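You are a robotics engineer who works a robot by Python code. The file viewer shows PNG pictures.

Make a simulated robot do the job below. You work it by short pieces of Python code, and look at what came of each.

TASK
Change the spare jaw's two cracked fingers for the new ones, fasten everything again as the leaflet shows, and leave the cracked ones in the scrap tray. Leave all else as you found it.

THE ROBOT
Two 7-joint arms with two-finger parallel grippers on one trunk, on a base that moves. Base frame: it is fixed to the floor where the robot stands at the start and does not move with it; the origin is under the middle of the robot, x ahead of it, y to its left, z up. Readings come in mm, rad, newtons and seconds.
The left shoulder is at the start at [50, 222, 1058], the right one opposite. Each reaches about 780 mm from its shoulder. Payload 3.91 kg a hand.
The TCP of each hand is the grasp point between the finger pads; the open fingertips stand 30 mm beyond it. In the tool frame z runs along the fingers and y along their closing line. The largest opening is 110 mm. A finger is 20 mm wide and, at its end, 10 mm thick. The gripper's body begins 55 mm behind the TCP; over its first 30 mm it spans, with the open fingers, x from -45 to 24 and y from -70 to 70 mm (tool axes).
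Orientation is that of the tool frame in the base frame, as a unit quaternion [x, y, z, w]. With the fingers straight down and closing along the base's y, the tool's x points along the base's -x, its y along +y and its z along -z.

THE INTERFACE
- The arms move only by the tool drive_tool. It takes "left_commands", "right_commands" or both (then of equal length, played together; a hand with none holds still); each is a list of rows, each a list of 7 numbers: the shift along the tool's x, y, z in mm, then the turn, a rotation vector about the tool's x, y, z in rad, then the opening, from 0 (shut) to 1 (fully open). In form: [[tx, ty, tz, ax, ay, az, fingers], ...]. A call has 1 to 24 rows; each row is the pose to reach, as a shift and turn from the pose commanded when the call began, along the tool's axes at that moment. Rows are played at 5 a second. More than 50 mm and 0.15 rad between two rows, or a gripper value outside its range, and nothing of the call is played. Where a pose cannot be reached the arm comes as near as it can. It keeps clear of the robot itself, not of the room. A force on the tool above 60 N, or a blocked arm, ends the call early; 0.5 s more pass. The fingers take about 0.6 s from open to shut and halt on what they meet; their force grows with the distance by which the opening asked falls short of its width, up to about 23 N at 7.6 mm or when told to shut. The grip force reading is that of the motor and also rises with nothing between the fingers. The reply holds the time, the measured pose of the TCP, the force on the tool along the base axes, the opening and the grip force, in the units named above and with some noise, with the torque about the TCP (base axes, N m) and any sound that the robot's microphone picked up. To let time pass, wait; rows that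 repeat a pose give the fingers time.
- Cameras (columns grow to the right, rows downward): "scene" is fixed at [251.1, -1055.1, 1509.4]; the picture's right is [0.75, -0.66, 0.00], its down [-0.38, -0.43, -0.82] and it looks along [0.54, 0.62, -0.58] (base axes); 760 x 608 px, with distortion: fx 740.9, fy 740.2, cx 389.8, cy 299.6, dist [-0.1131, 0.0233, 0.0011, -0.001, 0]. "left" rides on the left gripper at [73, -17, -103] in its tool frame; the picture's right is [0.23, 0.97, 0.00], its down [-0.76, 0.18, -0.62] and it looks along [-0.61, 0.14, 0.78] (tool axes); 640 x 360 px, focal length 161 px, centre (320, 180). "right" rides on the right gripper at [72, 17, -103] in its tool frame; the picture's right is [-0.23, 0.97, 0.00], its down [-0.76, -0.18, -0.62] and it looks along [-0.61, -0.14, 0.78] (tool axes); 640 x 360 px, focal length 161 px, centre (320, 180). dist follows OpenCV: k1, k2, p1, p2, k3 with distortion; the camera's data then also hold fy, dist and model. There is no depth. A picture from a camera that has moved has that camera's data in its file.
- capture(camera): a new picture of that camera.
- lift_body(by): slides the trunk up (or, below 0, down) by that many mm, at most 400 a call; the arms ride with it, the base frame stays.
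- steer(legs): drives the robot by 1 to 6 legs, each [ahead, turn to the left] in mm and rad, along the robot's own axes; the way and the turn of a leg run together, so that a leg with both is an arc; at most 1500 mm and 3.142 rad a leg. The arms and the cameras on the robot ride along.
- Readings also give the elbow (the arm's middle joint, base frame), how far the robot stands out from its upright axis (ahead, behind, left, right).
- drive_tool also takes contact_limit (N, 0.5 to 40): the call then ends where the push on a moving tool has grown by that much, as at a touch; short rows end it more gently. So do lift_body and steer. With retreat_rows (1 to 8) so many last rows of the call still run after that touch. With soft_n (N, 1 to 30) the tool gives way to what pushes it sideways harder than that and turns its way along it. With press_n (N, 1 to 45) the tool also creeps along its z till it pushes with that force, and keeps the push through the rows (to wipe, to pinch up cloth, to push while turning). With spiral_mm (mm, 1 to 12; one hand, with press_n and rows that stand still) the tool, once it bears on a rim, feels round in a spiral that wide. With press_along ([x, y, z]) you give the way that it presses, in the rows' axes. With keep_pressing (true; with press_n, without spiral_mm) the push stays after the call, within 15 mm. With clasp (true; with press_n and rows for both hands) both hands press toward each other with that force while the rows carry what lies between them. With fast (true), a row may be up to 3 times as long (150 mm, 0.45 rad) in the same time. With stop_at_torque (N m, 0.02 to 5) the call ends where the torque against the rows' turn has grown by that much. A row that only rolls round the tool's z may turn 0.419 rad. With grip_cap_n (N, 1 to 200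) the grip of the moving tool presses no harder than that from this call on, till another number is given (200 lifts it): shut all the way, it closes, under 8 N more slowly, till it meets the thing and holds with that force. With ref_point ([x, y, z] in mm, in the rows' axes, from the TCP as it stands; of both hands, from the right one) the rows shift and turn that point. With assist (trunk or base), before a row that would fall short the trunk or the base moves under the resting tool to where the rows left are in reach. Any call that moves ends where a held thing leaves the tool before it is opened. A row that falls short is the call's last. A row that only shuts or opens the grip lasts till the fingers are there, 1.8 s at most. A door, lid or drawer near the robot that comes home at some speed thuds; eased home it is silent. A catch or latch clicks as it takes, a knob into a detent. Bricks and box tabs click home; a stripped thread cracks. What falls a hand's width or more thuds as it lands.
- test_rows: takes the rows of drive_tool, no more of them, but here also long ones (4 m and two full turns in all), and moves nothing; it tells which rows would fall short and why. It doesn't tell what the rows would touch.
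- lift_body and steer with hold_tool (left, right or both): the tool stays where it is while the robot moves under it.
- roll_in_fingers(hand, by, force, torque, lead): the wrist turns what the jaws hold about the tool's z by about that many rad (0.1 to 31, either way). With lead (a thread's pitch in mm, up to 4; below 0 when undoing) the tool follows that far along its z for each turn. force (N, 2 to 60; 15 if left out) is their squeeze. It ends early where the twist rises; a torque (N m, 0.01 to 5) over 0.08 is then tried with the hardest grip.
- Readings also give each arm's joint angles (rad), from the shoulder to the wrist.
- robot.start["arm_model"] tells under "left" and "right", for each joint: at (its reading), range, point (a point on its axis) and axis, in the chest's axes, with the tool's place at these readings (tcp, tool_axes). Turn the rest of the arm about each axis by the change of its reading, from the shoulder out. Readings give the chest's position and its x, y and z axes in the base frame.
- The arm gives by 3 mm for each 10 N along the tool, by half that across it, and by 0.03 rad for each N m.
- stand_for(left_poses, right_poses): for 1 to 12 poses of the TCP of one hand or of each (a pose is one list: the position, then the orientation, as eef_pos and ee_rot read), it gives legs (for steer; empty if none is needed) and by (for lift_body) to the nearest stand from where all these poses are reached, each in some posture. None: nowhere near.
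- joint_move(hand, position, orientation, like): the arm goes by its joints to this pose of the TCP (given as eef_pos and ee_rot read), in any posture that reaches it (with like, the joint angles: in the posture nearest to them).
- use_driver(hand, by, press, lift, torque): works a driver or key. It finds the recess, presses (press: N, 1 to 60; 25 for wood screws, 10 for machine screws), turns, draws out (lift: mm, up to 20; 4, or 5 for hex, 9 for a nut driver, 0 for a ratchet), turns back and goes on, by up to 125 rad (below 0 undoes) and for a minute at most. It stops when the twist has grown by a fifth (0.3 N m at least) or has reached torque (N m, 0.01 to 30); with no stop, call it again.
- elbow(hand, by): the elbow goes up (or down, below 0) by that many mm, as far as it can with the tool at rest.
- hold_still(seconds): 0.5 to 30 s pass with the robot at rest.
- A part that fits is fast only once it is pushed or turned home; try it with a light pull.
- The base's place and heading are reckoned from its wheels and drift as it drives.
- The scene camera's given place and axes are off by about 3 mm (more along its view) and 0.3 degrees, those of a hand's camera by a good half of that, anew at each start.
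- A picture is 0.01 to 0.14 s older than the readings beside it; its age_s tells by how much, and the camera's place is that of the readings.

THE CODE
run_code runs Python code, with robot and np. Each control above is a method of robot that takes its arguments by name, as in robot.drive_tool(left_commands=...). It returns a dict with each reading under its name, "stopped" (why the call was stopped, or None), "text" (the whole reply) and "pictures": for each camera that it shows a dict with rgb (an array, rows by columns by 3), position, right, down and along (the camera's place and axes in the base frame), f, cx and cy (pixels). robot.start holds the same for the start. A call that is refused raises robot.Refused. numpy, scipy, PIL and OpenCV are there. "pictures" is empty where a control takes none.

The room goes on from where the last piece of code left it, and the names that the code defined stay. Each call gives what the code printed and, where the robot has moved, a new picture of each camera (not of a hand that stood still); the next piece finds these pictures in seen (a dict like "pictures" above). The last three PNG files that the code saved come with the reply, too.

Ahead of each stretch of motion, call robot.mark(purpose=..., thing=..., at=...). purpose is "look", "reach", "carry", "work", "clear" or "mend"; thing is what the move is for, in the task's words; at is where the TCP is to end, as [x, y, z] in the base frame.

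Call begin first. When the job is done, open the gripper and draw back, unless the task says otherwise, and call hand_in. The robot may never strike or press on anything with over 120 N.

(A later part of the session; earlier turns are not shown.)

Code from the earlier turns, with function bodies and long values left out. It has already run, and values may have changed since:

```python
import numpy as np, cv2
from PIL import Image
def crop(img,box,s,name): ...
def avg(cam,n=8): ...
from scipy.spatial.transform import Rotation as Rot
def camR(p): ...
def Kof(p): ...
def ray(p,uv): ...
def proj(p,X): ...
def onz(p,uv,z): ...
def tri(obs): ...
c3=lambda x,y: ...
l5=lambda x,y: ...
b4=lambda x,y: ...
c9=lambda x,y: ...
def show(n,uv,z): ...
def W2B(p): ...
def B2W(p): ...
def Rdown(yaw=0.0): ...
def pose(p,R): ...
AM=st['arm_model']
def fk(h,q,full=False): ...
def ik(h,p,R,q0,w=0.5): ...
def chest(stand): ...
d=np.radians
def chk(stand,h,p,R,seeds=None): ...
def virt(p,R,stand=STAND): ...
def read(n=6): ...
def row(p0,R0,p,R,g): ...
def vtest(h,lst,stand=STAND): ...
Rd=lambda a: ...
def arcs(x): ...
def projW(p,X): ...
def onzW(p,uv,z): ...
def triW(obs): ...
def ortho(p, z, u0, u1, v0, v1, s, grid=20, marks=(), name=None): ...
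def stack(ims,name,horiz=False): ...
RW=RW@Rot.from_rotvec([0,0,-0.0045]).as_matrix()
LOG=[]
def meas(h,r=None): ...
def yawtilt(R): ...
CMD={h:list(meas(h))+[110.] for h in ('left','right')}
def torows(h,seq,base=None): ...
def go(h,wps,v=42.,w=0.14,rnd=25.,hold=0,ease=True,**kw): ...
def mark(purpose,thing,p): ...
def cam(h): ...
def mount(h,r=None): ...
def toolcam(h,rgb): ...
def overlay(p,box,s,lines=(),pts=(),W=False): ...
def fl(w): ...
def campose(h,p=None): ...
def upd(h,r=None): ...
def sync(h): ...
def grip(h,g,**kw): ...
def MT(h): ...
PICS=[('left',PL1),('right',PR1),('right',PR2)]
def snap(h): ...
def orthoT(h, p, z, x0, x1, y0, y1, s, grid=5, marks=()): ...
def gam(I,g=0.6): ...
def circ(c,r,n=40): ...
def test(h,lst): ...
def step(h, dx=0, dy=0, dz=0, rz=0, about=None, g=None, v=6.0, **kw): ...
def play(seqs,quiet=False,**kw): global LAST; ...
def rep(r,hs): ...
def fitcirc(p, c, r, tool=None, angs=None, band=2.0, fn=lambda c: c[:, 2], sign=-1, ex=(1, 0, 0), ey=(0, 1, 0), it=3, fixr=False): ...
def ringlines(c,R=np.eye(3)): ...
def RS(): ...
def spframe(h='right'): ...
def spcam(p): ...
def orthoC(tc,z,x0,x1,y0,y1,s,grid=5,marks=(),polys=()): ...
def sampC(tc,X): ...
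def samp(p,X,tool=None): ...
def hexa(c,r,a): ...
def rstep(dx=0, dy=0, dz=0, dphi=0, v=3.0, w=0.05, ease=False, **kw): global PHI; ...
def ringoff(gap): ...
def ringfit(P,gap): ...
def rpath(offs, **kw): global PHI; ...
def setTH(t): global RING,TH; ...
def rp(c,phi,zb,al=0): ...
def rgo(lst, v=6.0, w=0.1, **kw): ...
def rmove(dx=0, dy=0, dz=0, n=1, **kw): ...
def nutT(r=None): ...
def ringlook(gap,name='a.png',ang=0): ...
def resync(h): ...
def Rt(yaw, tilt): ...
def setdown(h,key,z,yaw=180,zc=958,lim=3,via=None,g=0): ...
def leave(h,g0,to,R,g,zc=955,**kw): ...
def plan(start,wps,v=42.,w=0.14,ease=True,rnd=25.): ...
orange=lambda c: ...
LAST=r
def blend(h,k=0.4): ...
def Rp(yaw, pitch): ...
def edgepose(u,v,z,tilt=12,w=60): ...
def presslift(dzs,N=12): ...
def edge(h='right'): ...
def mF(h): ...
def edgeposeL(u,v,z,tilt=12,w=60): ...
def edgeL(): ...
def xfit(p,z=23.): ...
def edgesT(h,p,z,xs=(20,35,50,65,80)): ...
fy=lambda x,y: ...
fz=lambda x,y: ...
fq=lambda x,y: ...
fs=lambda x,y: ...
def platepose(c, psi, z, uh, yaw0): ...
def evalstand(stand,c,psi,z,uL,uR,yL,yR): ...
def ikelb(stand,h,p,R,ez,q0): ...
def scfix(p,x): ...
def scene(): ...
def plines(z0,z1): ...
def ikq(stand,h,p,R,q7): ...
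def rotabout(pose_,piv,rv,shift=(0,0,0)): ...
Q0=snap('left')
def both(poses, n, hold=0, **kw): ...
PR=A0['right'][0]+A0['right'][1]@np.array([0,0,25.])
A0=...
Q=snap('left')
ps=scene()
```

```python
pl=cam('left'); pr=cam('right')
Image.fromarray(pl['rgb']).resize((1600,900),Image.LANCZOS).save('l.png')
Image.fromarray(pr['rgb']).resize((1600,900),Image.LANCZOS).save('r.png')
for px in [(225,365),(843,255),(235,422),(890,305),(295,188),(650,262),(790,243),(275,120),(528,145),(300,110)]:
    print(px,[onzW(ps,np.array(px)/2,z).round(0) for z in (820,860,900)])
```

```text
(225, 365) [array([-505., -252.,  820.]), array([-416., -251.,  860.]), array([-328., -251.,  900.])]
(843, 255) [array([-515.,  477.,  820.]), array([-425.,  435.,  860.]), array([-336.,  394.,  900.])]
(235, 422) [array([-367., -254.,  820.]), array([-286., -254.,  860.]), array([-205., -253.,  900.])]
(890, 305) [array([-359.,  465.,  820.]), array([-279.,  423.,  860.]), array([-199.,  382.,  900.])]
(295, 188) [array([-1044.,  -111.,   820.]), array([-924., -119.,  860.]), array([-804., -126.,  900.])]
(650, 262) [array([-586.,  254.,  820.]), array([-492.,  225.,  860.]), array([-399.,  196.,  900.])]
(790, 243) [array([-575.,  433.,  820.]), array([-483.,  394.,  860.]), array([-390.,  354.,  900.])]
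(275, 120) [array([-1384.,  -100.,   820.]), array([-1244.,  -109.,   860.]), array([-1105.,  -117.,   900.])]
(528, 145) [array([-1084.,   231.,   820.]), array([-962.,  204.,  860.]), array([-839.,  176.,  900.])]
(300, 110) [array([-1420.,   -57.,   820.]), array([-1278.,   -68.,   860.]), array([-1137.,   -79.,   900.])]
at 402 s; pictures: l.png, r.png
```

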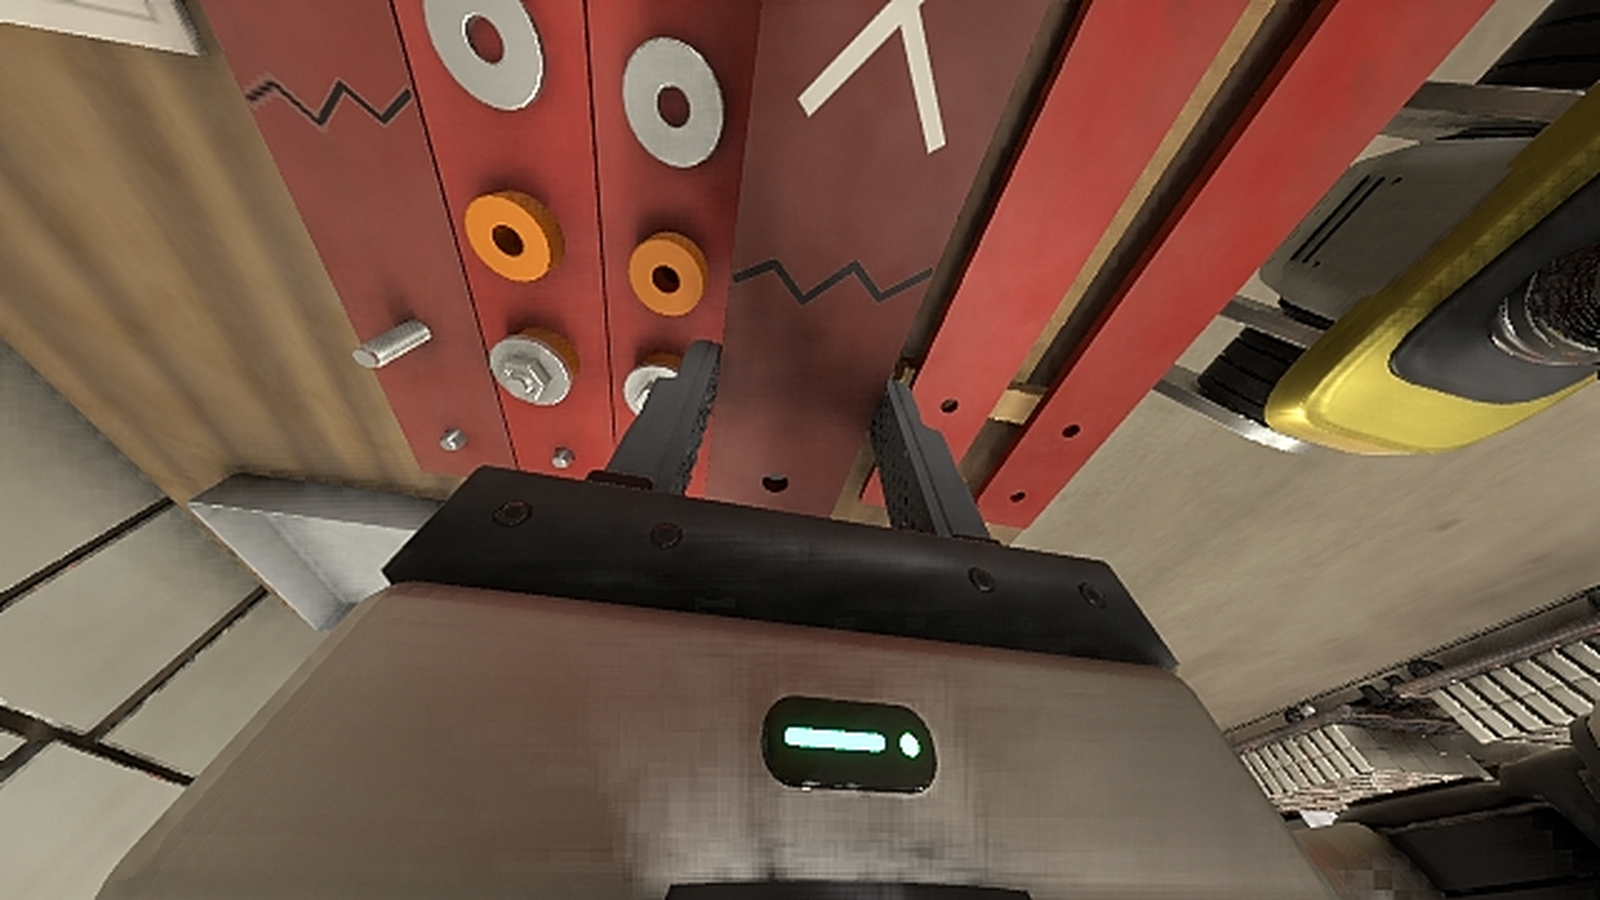

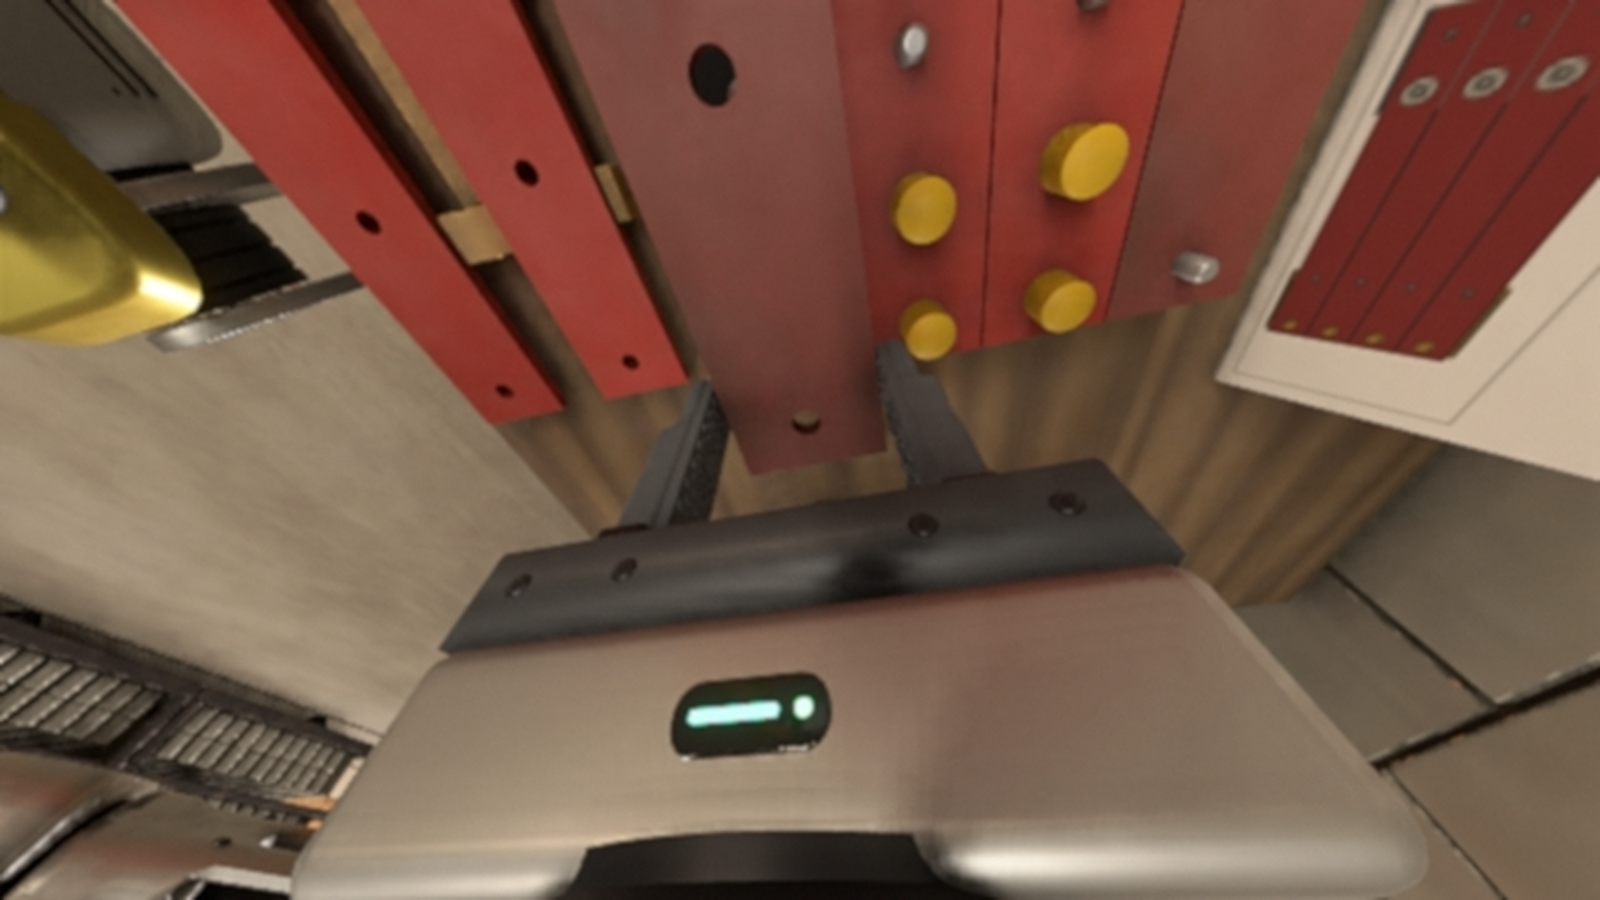

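```python
print(robot.start['text'][-900:])
print(len(PICS))
a=ortho(pl,200,-400,700,-800,0,0.8,100)[0]; b=ortho(pr,200,-400,700,-800,0,0.8,100)[0]
stack([a,b],'base.png')
Image.fromarray(ps['rgb'][380:608,0:260]).resize((1040,912),Image.LANCZOS).save('b2.png')
Image.fromarray(robot.start['pictures']['scene']['rgb']).resize((1520,1216),Image.LANCZOS).save('b3.png')
```

```text
time: 0.0
left_eef_pos: [380.2, 335.4, 1009.9]
left_ee_rot: [-0.001, 1.0, 0.0, 0.0]
left_force: [0.0, -0.7, 0.4]
left_ft_torque: [0.02, 0.02, -0.04]
left_width: 110.0
left_gripper_force: 0.1
left_joint angles: [-0.475, 2.046, 0.705, 1.883, -1.119, 1.602, -2.55]
left_elbow: [134.6, 481.1, 1180.9]
right_eef_pos: [274.3, -329.2, 1041.7]
right_ee_rot: [0.0, 1.0, 0.0, 0.0]
right_force: [0.3, -0.4, 0.6]
right_ft_torque: [0.01, -0.02, 0.0]
right_width: 110.3
right_gripper_force: 0.0
right_joint angles: [-0.021, 1.81, 0.592, 2.196, -1.023, 1.862, -2.36]
right_elbow: [67.8, -510.6, 1140.6]
trunk travel left (down, up): [-300.0, 182.0]
robot x, y, heading: [-1.3, -0.0, -0.003]
stands out: [427.0, 293.0, 553.0, 578.0]
chest position: [-0.6, 0.2, 1058.6]
chest axes: [[1.0, 0.0, 0.0], [0.0, 1.0, 0.0], [0.0, 0.0, 1.0]]
75
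at 402 s; pictures: base.png, b2.png, b3.png
```

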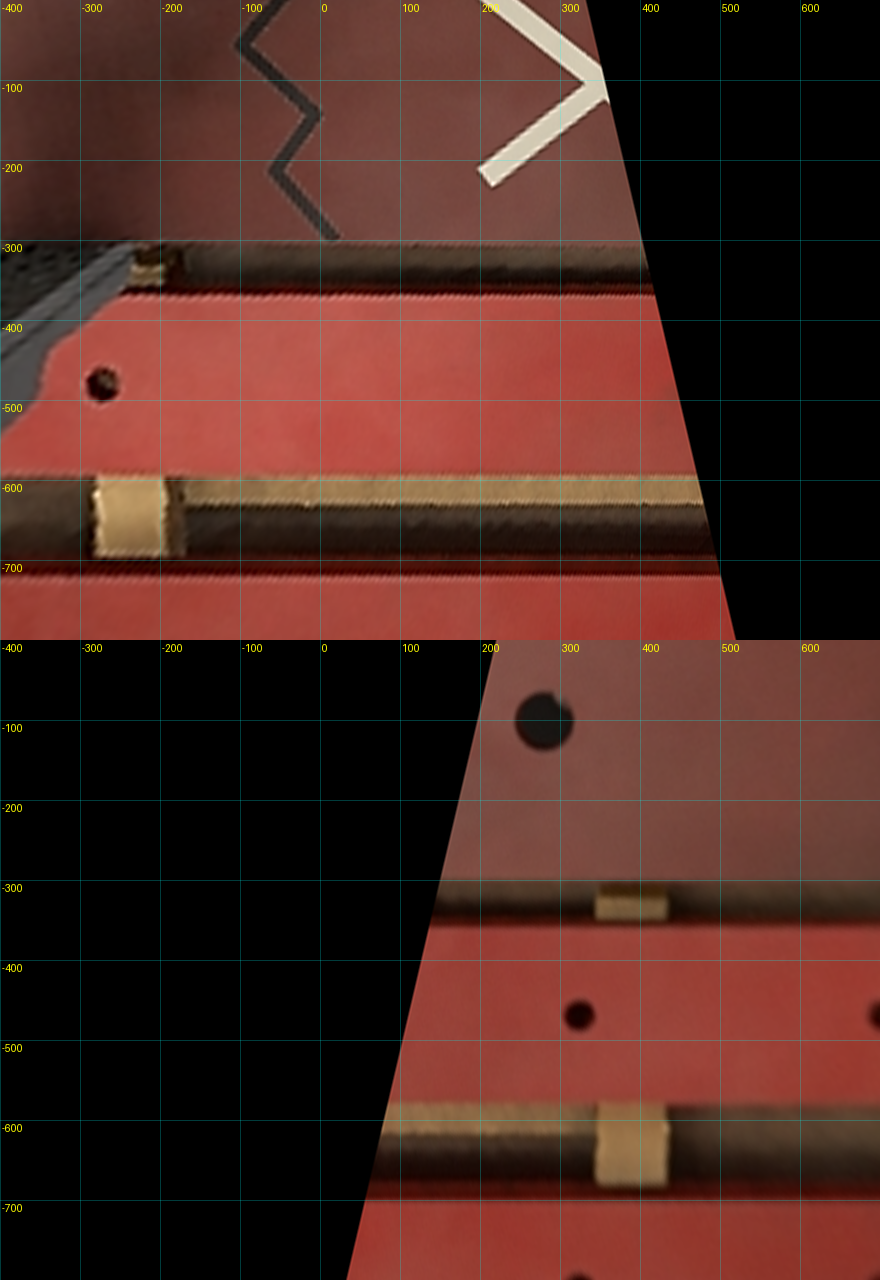

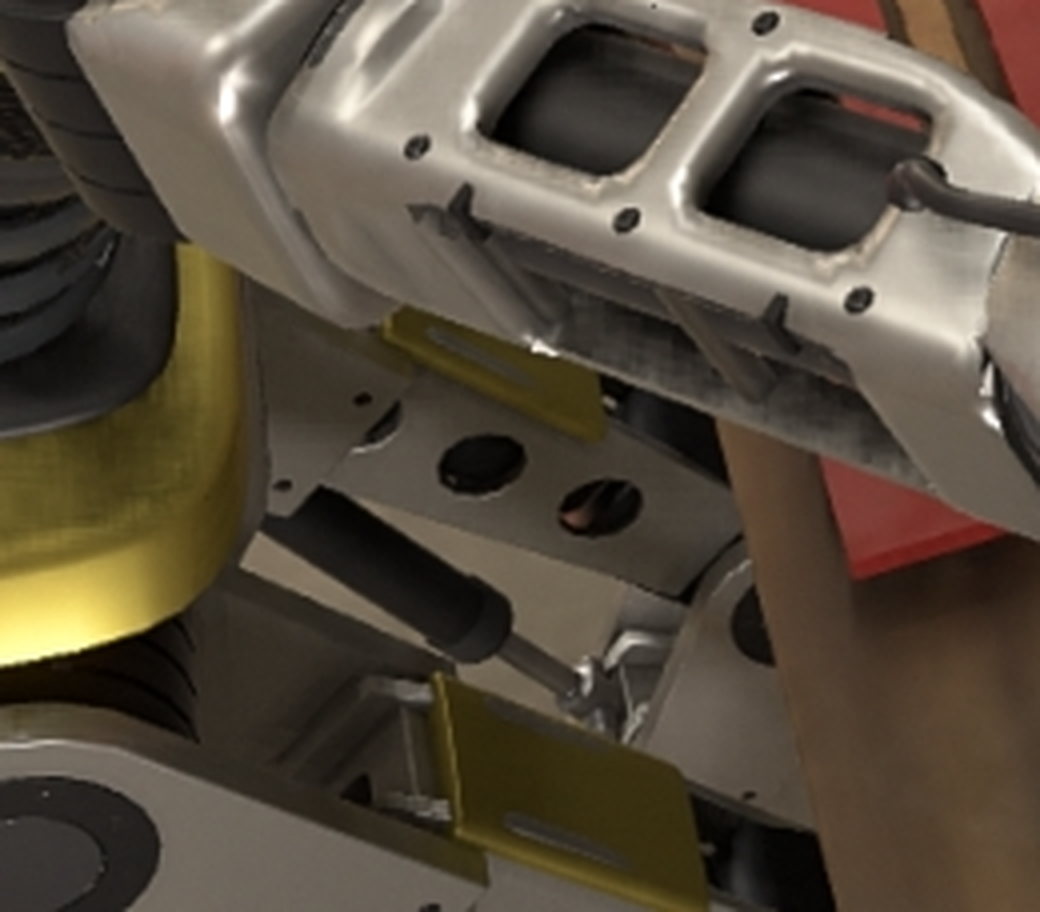

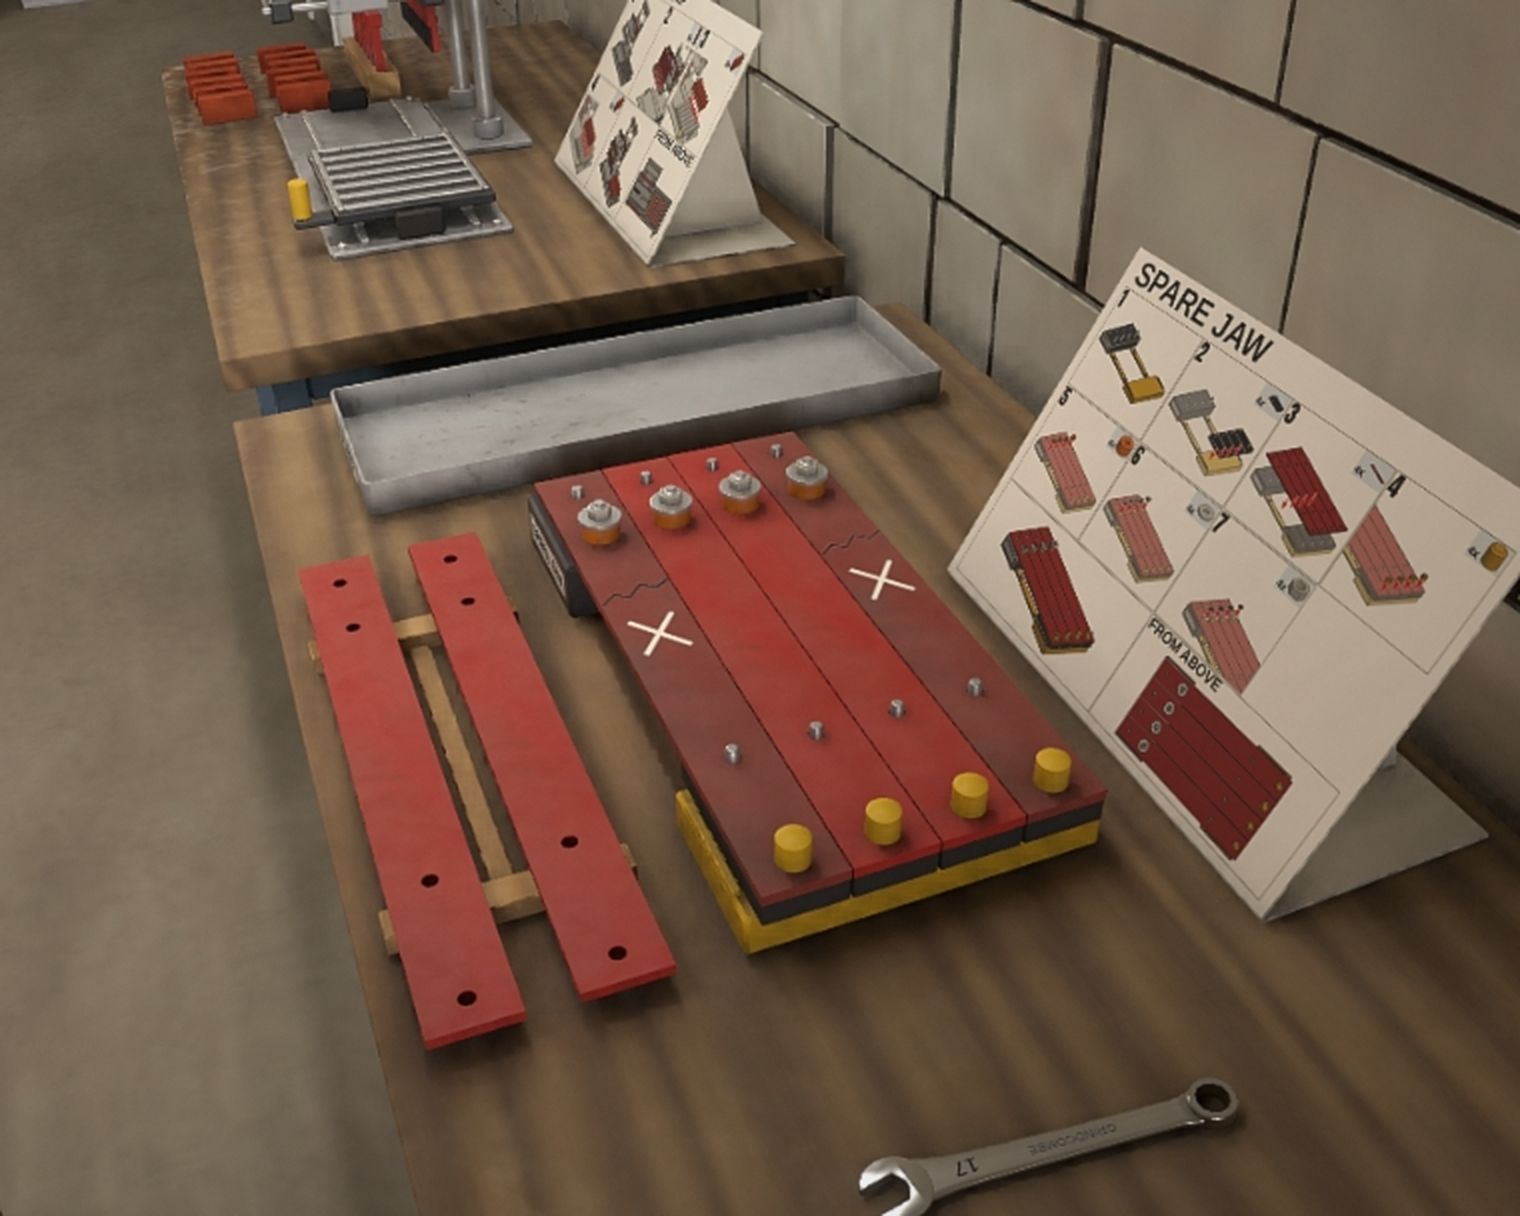

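```python
ims=[]
for i,(h,p) in enumerate(PICS):
    pos=B2W(p['position']); al=RW.T@np.array(p['along'])
    if i<12 or pos[1]<30: print(i,h,pos.round(0),al.round(2))
stack([Image.fromarray(robot.start['pictures'][h]['rgb']).resize((1280,720)) for h in ('left','right')],'s.png')
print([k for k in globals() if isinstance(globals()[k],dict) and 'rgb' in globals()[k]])
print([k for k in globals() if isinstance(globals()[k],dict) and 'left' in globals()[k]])
```

```text
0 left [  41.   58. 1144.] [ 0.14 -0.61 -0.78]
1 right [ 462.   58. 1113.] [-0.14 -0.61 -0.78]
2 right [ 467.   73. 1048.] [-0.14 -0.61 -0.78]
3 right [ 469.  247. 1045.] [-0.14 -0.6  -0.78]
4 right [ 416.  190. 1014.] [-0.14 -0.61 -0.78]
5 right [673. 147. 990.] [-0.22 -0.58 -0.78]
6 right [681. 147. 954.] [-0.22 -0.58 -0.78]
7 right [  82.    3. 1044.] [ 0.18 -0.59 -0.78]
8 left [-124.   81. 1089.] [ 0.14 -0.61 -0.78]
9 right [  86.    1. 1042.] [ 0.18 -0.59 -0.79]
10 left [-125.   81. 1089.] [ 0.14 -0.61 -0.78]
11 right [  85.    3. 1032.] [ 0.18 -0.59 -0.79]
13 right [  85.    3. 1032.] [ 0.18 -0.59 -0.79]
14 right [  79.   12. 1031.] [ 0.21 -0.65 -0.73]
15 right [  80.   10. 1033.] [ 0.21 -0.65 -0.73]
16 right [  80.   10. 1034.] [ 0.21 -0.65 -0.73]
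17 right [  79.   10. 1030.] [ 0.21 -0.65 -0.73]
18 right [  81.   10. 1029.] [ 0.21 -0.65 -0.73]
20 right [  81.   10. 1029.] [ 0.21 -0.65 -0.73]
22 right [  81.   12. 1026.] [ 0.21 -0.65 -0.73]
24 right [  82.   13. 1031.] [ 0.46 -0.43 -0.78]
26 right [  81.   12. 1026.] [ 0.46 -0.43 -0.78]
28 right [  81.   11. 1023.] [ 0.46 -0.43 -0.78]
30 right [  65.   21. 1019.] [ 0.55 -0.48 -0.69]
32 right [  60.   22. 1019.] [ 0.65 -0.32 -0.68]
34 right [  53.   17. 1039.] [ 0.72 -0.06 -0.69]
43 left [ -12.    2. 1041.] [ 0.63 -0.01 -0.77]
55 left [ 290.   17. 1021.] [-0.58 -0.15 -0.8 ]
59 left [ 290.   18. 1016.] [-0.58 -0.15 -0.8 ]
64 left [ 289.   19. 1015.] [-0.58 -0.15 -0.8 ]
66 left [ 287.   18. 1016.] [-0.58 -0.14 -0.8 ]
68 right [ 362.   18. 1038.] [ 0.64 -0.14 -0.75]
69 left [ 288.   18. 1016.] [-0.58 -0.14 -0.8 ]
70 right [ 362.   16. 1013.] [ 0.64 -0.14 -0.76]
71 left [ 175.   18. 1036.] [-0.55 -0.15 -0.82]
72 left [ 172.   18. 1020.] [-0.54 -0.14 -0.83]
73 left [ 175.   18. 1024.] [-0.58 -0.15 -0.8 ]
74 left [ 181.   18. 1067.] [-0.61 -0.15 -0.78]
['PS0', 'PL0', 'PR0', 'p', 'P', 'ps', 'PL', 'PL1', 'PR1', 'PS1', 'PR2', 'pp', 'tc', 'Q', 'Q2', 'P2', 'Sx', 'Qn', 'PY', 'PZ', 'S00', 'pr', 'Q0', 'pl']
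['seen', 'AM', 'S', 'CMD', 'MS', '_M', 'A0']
at 402 s; pictures: s.png
```

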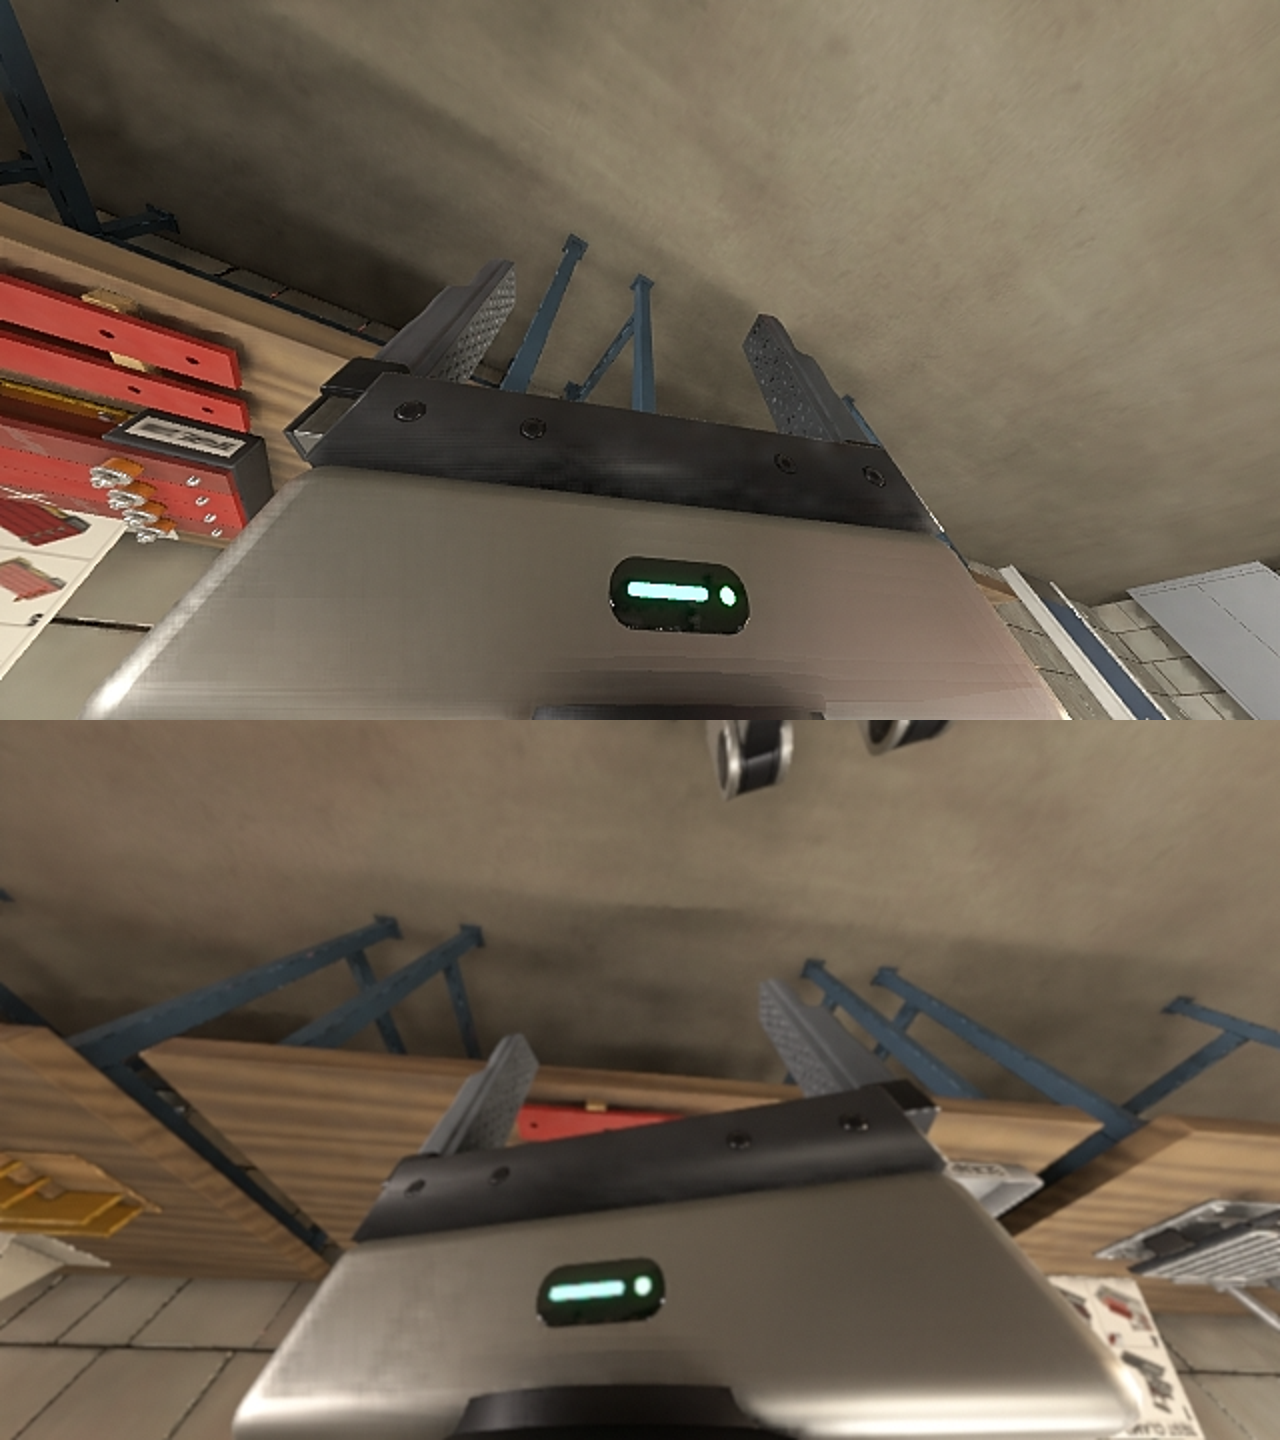

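```python
from scipy.optimize import minimize
def roll(st,legs,n=20):
    u,v,a=st; out=[(u,v,a)]
    for L,T in legs:
        for i in range(n):
            am=a+T/n/2; u-=L/n*np.sin(am); v+=L/n*np.cos(am); a+=T/n; out.append((u,v,a))
    return np.array(out)
def body(P,pts):
    c,s=np.cos(P[:,2])[:,None],np.sin(P[:,2])[:,None]; x,y=np.array(pts,float).T
    return P[:,0:1]-x*s-y*c, P[:,1:2]+x*c-y*s
def stand():
    c=B2W(LAST['chest position']); ax=RW.T@np.array(LAST['chest axes'][0]); return np.array([c[0],c[1],np.arctan2(-ax[0],ax[1])])
def margins(P):
    U,V=body(P,[(10,145),(10,-145),(-150,165),(-150,-165)]); m1=(-258-V).min()
    U,V=body(P,[(x,y) for x in (230,150,70,0) for y in (160,80,0,-80,-160)]); m2=np.hypot(U+307,V+197).min()-25
    return m1,m2
def route(s0,s1,x0,m=45):
    def cost(x): return np.abs(x[0::2]).sum()*100+np.abs(x[1::2]).sum()*250
    L=lambda x:[(a*100,b) for a,b in zip(x[0::2],x[1::2])]
    cons=[{'type':'eq','fun':lambda x:(roll(s0,L(x))[-1]-s1)*[.01,.01,3]},{'type':'ineq','fun':lambda x:(np.array(margins(roll(s0,L(x))))-[m,45])*.01}]
    r=minimize(lambda x:cost(x)/100,x0,constraints=cons,method='SLSQP'); return L(r.x),r.fun*100,r.success
s0=stand(); print(s0)
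for s1 in [(-50,-365,d(6)),(-50,-380,d(6)),(-20,-370,d(12))]:
  for x0 in ([-2,.7,3,.4,1.5,-1.],[-1.5,-.8,-2,0,3,.9],[-3,0,2,1,2,-.9]):
    legs,c,ok=route(s0,np.array(s1),np.array(x0,float)); P=roll(s0,legs)
    print(s1[:2],np.round(legs,2).tolist(),round(c),ok,np.round(margins(P)),P[:,1].min().round(),np.degrees(abs(P[:,2]).max()).round())
for st in [(-50,-365,6),(-50,-380,6),(-20,-370,12),(-60,-360,3)]:
  for c in [(-262,116),(-250,112),(-186,112)]:
    S=(st[0],st[1],d(st[2]),1040); o=[]
    for h,uh,y0 in (('left',108,90),('right',438,270)):
        p,R=platepose(c,-90,852,uh,y0); o.append(np.round(ikq(S,h,p,R,0 if h=='left' else 0),2))
    print(st,c,o)
print(AM['left']['range'],AM['right']['range'])
```

```text
[ 219.21 -392.66    0.  ]
(-50, -365) [[-436.8, -0.13], [0.0, 0.99], [534.61, -0.75]] 1439 True [82. 45.] -828.0 49.0
(-50, -365) [[-80.75, -1.45], [-320.37, 0.0], [173.71, 1.55]] 1325 True [45. 61.] -488.0 83.0
(-50, -365) [[-394.08, -0.74], [-0.0, 1.28], [412.69, -0.45]] 1423 True [82. 45.] -753.0 42.0
(-50, -380) [[-706.9, 0.15], [388.68, 0.57], [409.59, -0.62]] 1839 False [97. 45.] -1097.0 41.0
(-50, -380) [[-80.76, -1.45], [-307.05, 0.0], [150.16, 1.55]] 1288 True [45. 54.] -486.0 83.0
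(-50, -380) [[-381.46, -0.59], [-0.0, 1.3], [412.79, -0.61]] 1417 True [97. 45.] -753.0 41.0
(-20, -370) [[-250.08, 1.17], [315.9, -0.0], [129.21, -0.96]] 1227 True [70. 45.] -589.0 67.0
(-20, -370) [[-380.24, -0.94], [-0.0, 1.15], [357.8, -0.0]] 1259 True [72. 60.] -720.0 54.0
(-20, -370) [[-268.15, 0.0], [0.0, 1.17], [391.92, -0.96]] 1192 True [72. 54.] -661.0 67.0
(-50, -365, 6) (-262, 116) [array([ 0.13,  0.53, -2.85]), array([-0.41,  1.3 ,  1.81])]
(-50, -365, 6) (-250, 112) [array([ 0.13,  0.57, -2.8 ]), array([-0.38,  1.37,  1.85])]
(-50, -365, 6) (-186, 112) [array([-0.02,  0.49, -2.74]), array([-0.17,  1.65,  1.93])]
(-50, -380, 6) (-262, 116) [array([ 0.  ,  0.27, -2.98]), array([-0.4 ,  1.26,  1.76])]
(-50, -380, 6) (-250, 112) [array([ 0.02,  0.35, -2.92]), array([-0.36,  1.33,  1.8 ])]
(-50, -380, 6) (-186, 112) [array([-0.17,  0.18, -2.89]), array([-0.15,  1.62,  1.88])]
(-20, -370, 12) (-262, 116) [array([-9,  0,  9]), array([-0.39,  1.22,  1.82])]
(-20, -370, 12) (-250, 112) [array([-9,  0,  9]), array([-0.36,  1.29,  1.86])]
(-20, -370, 12) (-186, 112) [array([-9,  0,  9]), array([-0.15,  1.6 ,  1.96])]
(-60, -360, 3) (-262, 116) [array([ 0.26,  0.71, -2.74]), array([-0.44,  1.31,  1.8 ])]
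(-60, -360, 3) (-250, 112) [array([ 0.25,  0.74, -2.7 ]), array([-0.4 ,  1.38,  1.84])]
(-60, -360, 3) (-186, 112) [array([ 0.1 ,  0.67, -2.62]), array([-0.19,  1.66,  1.91])]
[[-1.15192, 2.96706], [-0.40143, 2.56563], [-2.56563, 2.56563], [0.03491, 2.51327], [-2.86234, 2.86234], [-2.00713, 2.00713], [-3.00197, 3.00197]] [[-1.15192, 2.96706], [-0.40143, 2.56563], [-2.56563, 2.56563], [0.03491, 2.51327], [-2.86234, 2.86234], [-2.00713, 2.00713], [-3.00197, 3.00197]]
at 402 s; pictures: none, as the robot has not moved
```

```python
res=[]
for u in range(-110,21,10):
  for v in range(-380,-309,10):
    for a in range(-4,22,2):
      m1,m2=margins(np.array([[u,v,d(a)]]))
      if m1<40 or m2<40: continue
      best=None
      for cv in (106,116,126,136,146):
        sc=9
        for cu in (-255,-188):
            S=(u,v,d(a),1040)
            ql=ikq(S,'left',*platepose((cu,cv),-90,852,108,90),0); qr=ikq(S,'right',*platepose((cu,cv),-90,852,438,270),0)
            if ql[0]==-9 or qr[0]==-9: sc=-9;break
            sc=min(sc,(ql[2]+3.0)*.5,qr[0]+.4,(ql[1]-.3)*.4,ql[0]+.4)
        if best is None or sc>best[0]: best=(round(sc,3),u,v,a,cv,round(m1),round(m2))
      res.append(best)
res.sort(reverse=True); print(*res[:10],sep='\n')
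print(robot.stand_for(left_poses=[list(W2B(platepose((cu,120),-90,852,108,90)[0]))+list(Rot.from_matrix(RW@Rd(0)).as_quat()) for cu in(-255,-188)],right_poses=[list(W2B(platepose((cu,120),-90,852,438,270)[0]))+list(Rot.from_matrix(RW@Rd(180)).as_quat()) for cu in(-255,-188)])['text'])
```

```text
(np.float64(0.088), -60, -340, 10, 116, 47, 42)
(np.float64(0.088), -60, -350, 10, 106, 57, 42)
(np.float64(0.078), -50, -340, 12, 106, 42, 47)
(np.float64(0.07), -80, -370, 4, 106, 92, 42)
(np.float64(0.066), -60, -330, 8, 136, 42, 43)
(np.float64(0.066), -60, -340, 8, 126, 52, 45)
(np.float64(0.066), -60, -350, 8, 116, 62, 48)
(np.float64(0.066), -60, -360, 8, 106, 72, 46)
(np.float64(0.062), -70, -350, 6, 126, 67, 41)
(np.float64(0.062), -70, -360, 6, 116, 77, 44)
legs: None
by: None
at 402 s; pictures: scene
```

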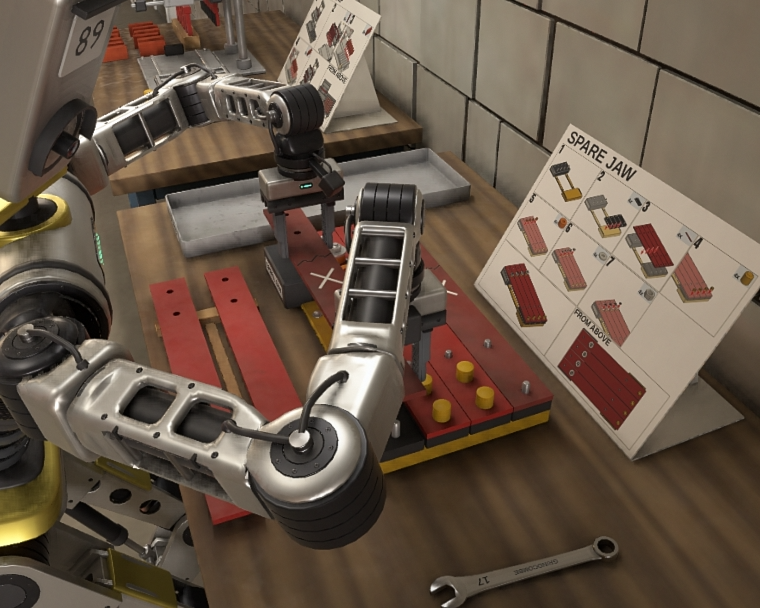

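```python
def rel(st,s_now,pose):
    # pose as seen from stand st, put in front of the present stand
    Rz=lambda a:Rot.from_rotvec([0,0,a]).as_matrix()
    M=Rz(s_now[2]-st[2]); p=M@(pose[0]-np.r_[st[:2],0])+np.r_[s_now[:2],0]; return p,M@pose[1]
def test2(seqs):
    return robot.test_rows(**{h+'_commands':torows(h,[(p,R,0) for p,R in s]) for h,s in seqs.items()})['text']
HU={'left':(108.4,90),'right':(438.4,270)}
def traypath(st,c,zend=856,n=12,psi=-90):
    # from the carrying pose to the tray, all in the present stand's frame
    out={h:[] for h in HU}; c0=np.array([220.,0.5]); 
    c1=rel(st,s0,(np.r_[c,0.],np.eye(3)))[0][:2]; ps1=psi+np.degrees(s0[2]-st[2])
    for k in np.arange(1,n+1)/n:
        for h,(uh,y0) in HU.items():
            z=966+(zend-966)*np.clip((k-.7)/.3,0,1)
            out[h].append(platepose(c0+(c1-c0)*min(1,k/.8),ps1*min(1,k/.8),z,uh,y0))
    return out
for st,c in [((-60,-350,8),(-255,116)),((-60,-350,8),(-188,116)),((-60,-350,8),(-225,116)),((-50,-365,6),(-205,112))]:
    S=np.array([st[0],st[1],d(st[2])]); print(st,c,test2(traypath(S,c)))
```

```text
(-60, -350, 8) (-255, 116) every row is in reach
(-60, -350, 8) (-188, 116) every row is in reach
(-60, -350, 8) (-225, 116) every row is in reach
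(-50, -365, 6) (-205, 112) every row is in reach
at 402 s; pictures: scene
```

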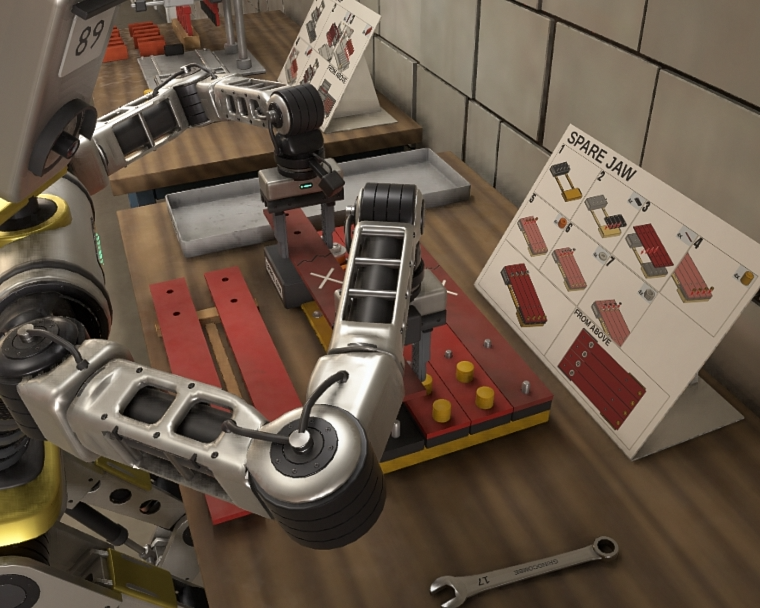

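```python
for st,c in [((-60,-350,8),(-275,116)),((-40,-350,10),(-262,116)),((-30,-350,12),(-262,116)),((-10,-350,14),(-262,116)),((-40,-350,10),(-188,130)),((-20,-345,14),(-188,116))]:
    S=np.array([st[0],st[1],d(st[2])]); print(st,c,np.round(margins(S[None])),test2(traypath(S,c))[:250])
for s1 in [(-50,-350,d(9)),(-40,-350,d(10))]:
  for x0 in ([-2.5,1.17,3.1,0,1.3,-.96],[-2.7,0,0,1.17,3.9,-.96],[-3.8,-.9,0,1.15,3.6,0],[-.8,-1.4,-3.2,0,1.7,1.55]):
    legs,c,ok=route(s0,np.array(s1),np.array(x0,float),40); P=roll(s0,legs)
    print(s1[:2],np.round(legs,2).tolist(),round(c),ok,np.round(margins(P)),P[:,1].min().round(),np.degrees(abs(P[:,2]).max()).round())
```

```text
(-60, -350, 8) (-275, 116) [62. 48.] right hand would fall short: row 10, 11, 12 (row 10: the arm would meet the other arm; short by 6.0 mm and 0.017 rad; another posture of the arm reaches the last pose; with assist the robot looks for a place from which the rows are in reach)
(-40, -350, 10) (-262, 116) [57. 58.] left hand would fall short: row 10, 11, 12 (row 10: the arm would meet the other arm; short by 10.0 mm and 0.035 rad; another posture of the arm reaches the last pose; with assist the robot looks for a place from which the rows are in reach)
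right ha
(-30, -350, 12) (-262, 116) [52. 57.] left hand would fall short: row 10 (row 10: the arm would meet the other arm; short by 22.0 mm and 0.087 rad; another posture of the arm reaches the last pose; with assist the robot looks for a place from which the rows are in reach)
right hand would
(-10, -350, 14) (-262, 116) [47. 67.] left hand would fall short: row 9, 10 (row 9: the arm would meet the other arm; short by 6.0 mm and 0.052 rad; another posture of the arm reaches the last pose; with assist the robot looks for a place from which the rows are in reach)
right hand woul
(-40, -350, 10) (-188, 130) [57. 58.] left hand would fall short: row 10, 11 (row 10: the arm would meet the other arm; short by 12.0 mm and 0.035 rad; another posture of the arm reaches the last pose; with assist the robot looks for a place from which the rows are in reach)
right hand w
(-20, -345, 14) (-188, 116) [42. 59.] left hand would fall short: row 10, 11, 12 (row 10: the arm would meet the other arm; short by 15.0 mm and 0.052 rad; another posture of the arm reaches the last pose; with assist the robot looks for a place from which the rows are in reach)
right ha
(-50, -350) [[-453.8, -0.96], [-0.0, 1.12], [436.28, -0.0]] 1410 False [59. 45.] -781.0 55.0
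(-50, -350) [[-413.47, -1.15], [-0.0, 1.3], [376.66, 0.0]] 1401 True [59. 45.] -722.0 65.0
(-50, -350) [[-411.06, -1.16], [-0.06, 1.31], [373.11, 0.0]] 1401 False [59. 45.] -719.0 66.0
(-50, -350) [[-73.47, -1.45], [-327.91, -0.0], [186.72, 1.6]] 1351 True [40. 55.] -484.0 83.0
(-40, -350) [[-401.08, -0.17], [-0.0, 0.94], [504.13, -0.6]] 1332 True [57. 45.] -792.0 44.0
(-40, -350) [[-382.12, -0.46], [-0.0, 1.08], [450.2, -0.45]] 1331 True [57. 45.] -761.0 36.0
(-40, -350) [[-382.23, -0.46], [-0.0, 1.08], [450.46, -0.45]] 1331 True [57. 45.] -762.0 36.0
(-40, -350) [[-73.47, -1.45], [-314.8, -0.0], [183.7, 1.62]] 1340 True [40. 58.] -482.0 83.0
at 402 s; pictures: scene
```

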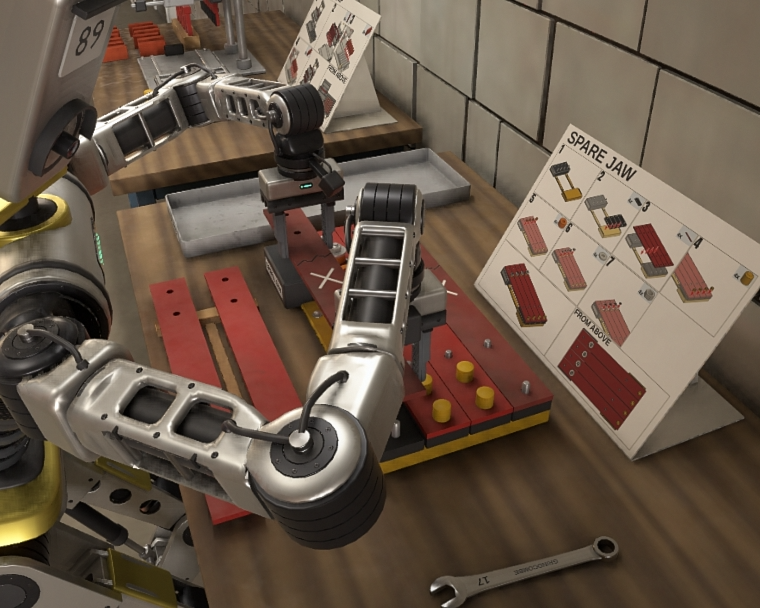

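```python
for st in [(-60,-350,8),(-65,-345,5),(-70,-345,3),(-70,-335,5),(-60,-335,6),(-75,-360,3),(-55,-345,6)]:
    S=np.array([st[0],st[1],d(st[2])]); o=[]
    for c,psi in [((-270,116),-89),((-270,104),-89),((-270,130),-89),((-258,116),-90),((-258,130),-89),((-258,104),-89),((-190,116),-90),((-190,135),-90)]:
        t=test2(traypath(S,c,psi=psi)); o.append('ok' if t.startswith('every') else ('ARM' if 'other arm' in t else t[:5]+t[t.find('(row')+8:][:22]))
    print(st,np.round(margins(S[None])),o)
```

```text
(-60, -350, 8) [62. 48.] ['ok', 'ok', 'ARM', 'ok', 'ok', 'ok', 'ok', 'ok']
(-65, -345, 5) [64. 46.] ['ok', 'ok', 'ok', 'ok', 'ok', 'ok', 'ok', 'ok']
(-70, -345, 3) [69. 45.] ['ok', 'ok', 'ok', 'ok', 'ok', 'ok', 'ok', 'ok']
(-70, -335, 5) [54. 40.] ['ok', 'ok', 'ok', 'ok', 'ok', 'ok', 'ok', 'ok']
(-60, -335, 6) [52. 47.] ['ok', 'ok', 'ok', 'ok', 'ok', 'ok', 'ok', 'ok']
(-75, -360, 3) [84. 43.] ['ok', 'ok', 'ok', 'ok', 'ok', 'ok', 'ok', 'ok']
(-55, -345, 6) [62. 54.] ['ok', 'ok', 'ok', 'ok', 'ok', 'ok', 'ok', 'ok']
at 402 s; pictures: scene
```

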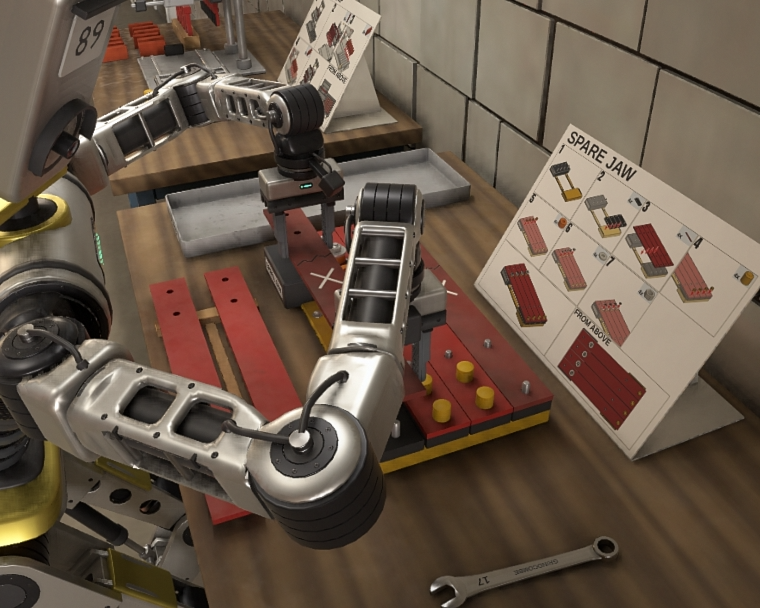

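```python
def route(s0,s1,x0,m=45,kap=1.0):
    def cost(x): return np.abs(x[0::2]).sum()*100+np.abs(x[1::2]).sum()*300
    L=lambda x:[(a*100,b) for a,b in zip(x[0::2],x[1::2])]
    cons=[{'type':'eq','fun':lambda x:(roll(s0,L(x))[-1]-s1)*[.01,.01,3]},{'type':'ineq','fun':lambda x:(np.array(margins(roll(s0,L(x))))-[m,42])*.01},
          {'type':'ineq','fun':lambda x:kap*np.abs(x[0::2])-np.abs(x[1::2])}]
    r=minimize(lambda x:cost(x)/100,x0,constraints=cons,method='SLSQP'); return L(r.x),r.fun*100,r.success
S1=np.array([-58,-345,d(5.5)])
cands=[]
for x0 in ([-3,-.5,-1.2,1.1,4.5,-.5],[-3.8,-.3,1.1,1.,3.8,-.6],[-2.5,1.,3.1,.1,1.3,-1.],[-3,-.6,-1,.6,1,.6,3.5,-.5]):
    legs,c,ok=route(s0,S1,np.array(x0,float)); P=roll(s0,legs)
    print(np.round(legs,2).tolist(),round(c),ok,np.round(margins(P)),P[:,1].min().round(),np.degrees(abs(P[:,2]).max()).round())
    if ok: cands.append((c,legs))
```

```text
[[-347.06, -1.15], [-124.39, 1.24], [426.34, -0.0]] 1616 True [63. 49.] -769.0 66.0
[[-539.57, -0.63], [106.78, 1.07], [469.9, -0.34]] 1729 True [63. 42.] -897.0 36.0
[[-539.57, -0.63], [106.78, 1.07], [469.9, -0.34]] 1729 True [63. 42.] -897.0 36.0
[[-75.64, -0.76], [-361.93, -0.0], [84.95, 0.85], [303.7, -0.0]] 1308 True [63. 49.] -725.0 43.0
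at 402 s; pictures: none, as the robot has not moved
```

```python
def steer(legs,**kw):
    global LAST
    s_a=stand(); r=robot.steer(legs=[[float(a),float(b)] for a,b in legs],**kw); LAST=r; LOG.append(r)
    for h in CMD: resync(h)
    rep(r,list(CMD)); s=stand(); print('stand',s[:2].round(1),np.degrees(s[2]).round(2)); return r
legs=min(cands)[1]; LEGS01=legs
C0={h:[CMD[h][0].copy(),CMD[h][1].copy(),0] for h in CMD}
mark('carry','cracked finger',platepose((-262,116),-89,852,108,90)[0])
r=steer(legs)
```

```text
left: p[-210.99   -4.3   966.17] yt[96.37 -0.07 -0.38] F[ -1.   -0.5 -11.9] T[ 0.11 -0.02 -0.27] w57.7 g22.5 | cmd[-210.99   -4.3   966.17]
right: p[117.27  30.51 970.52] yt[276.16   0.76   0.3 ] F[ 0.8  2.  -7. ] T[-0.14 -0.03  0.03] w57.9 g22.8 | cmd[117.27  30.51 970.52]
  t 414.6 STOP: stopped in leg 4: the robot was blocked (the scanner: something stands in the base's way); the commanded pose is now the measured one ['stops so far: 1']
stand [ -57.3 -382.5] 6.44
at 415 s; pictures: scene, right, left
```

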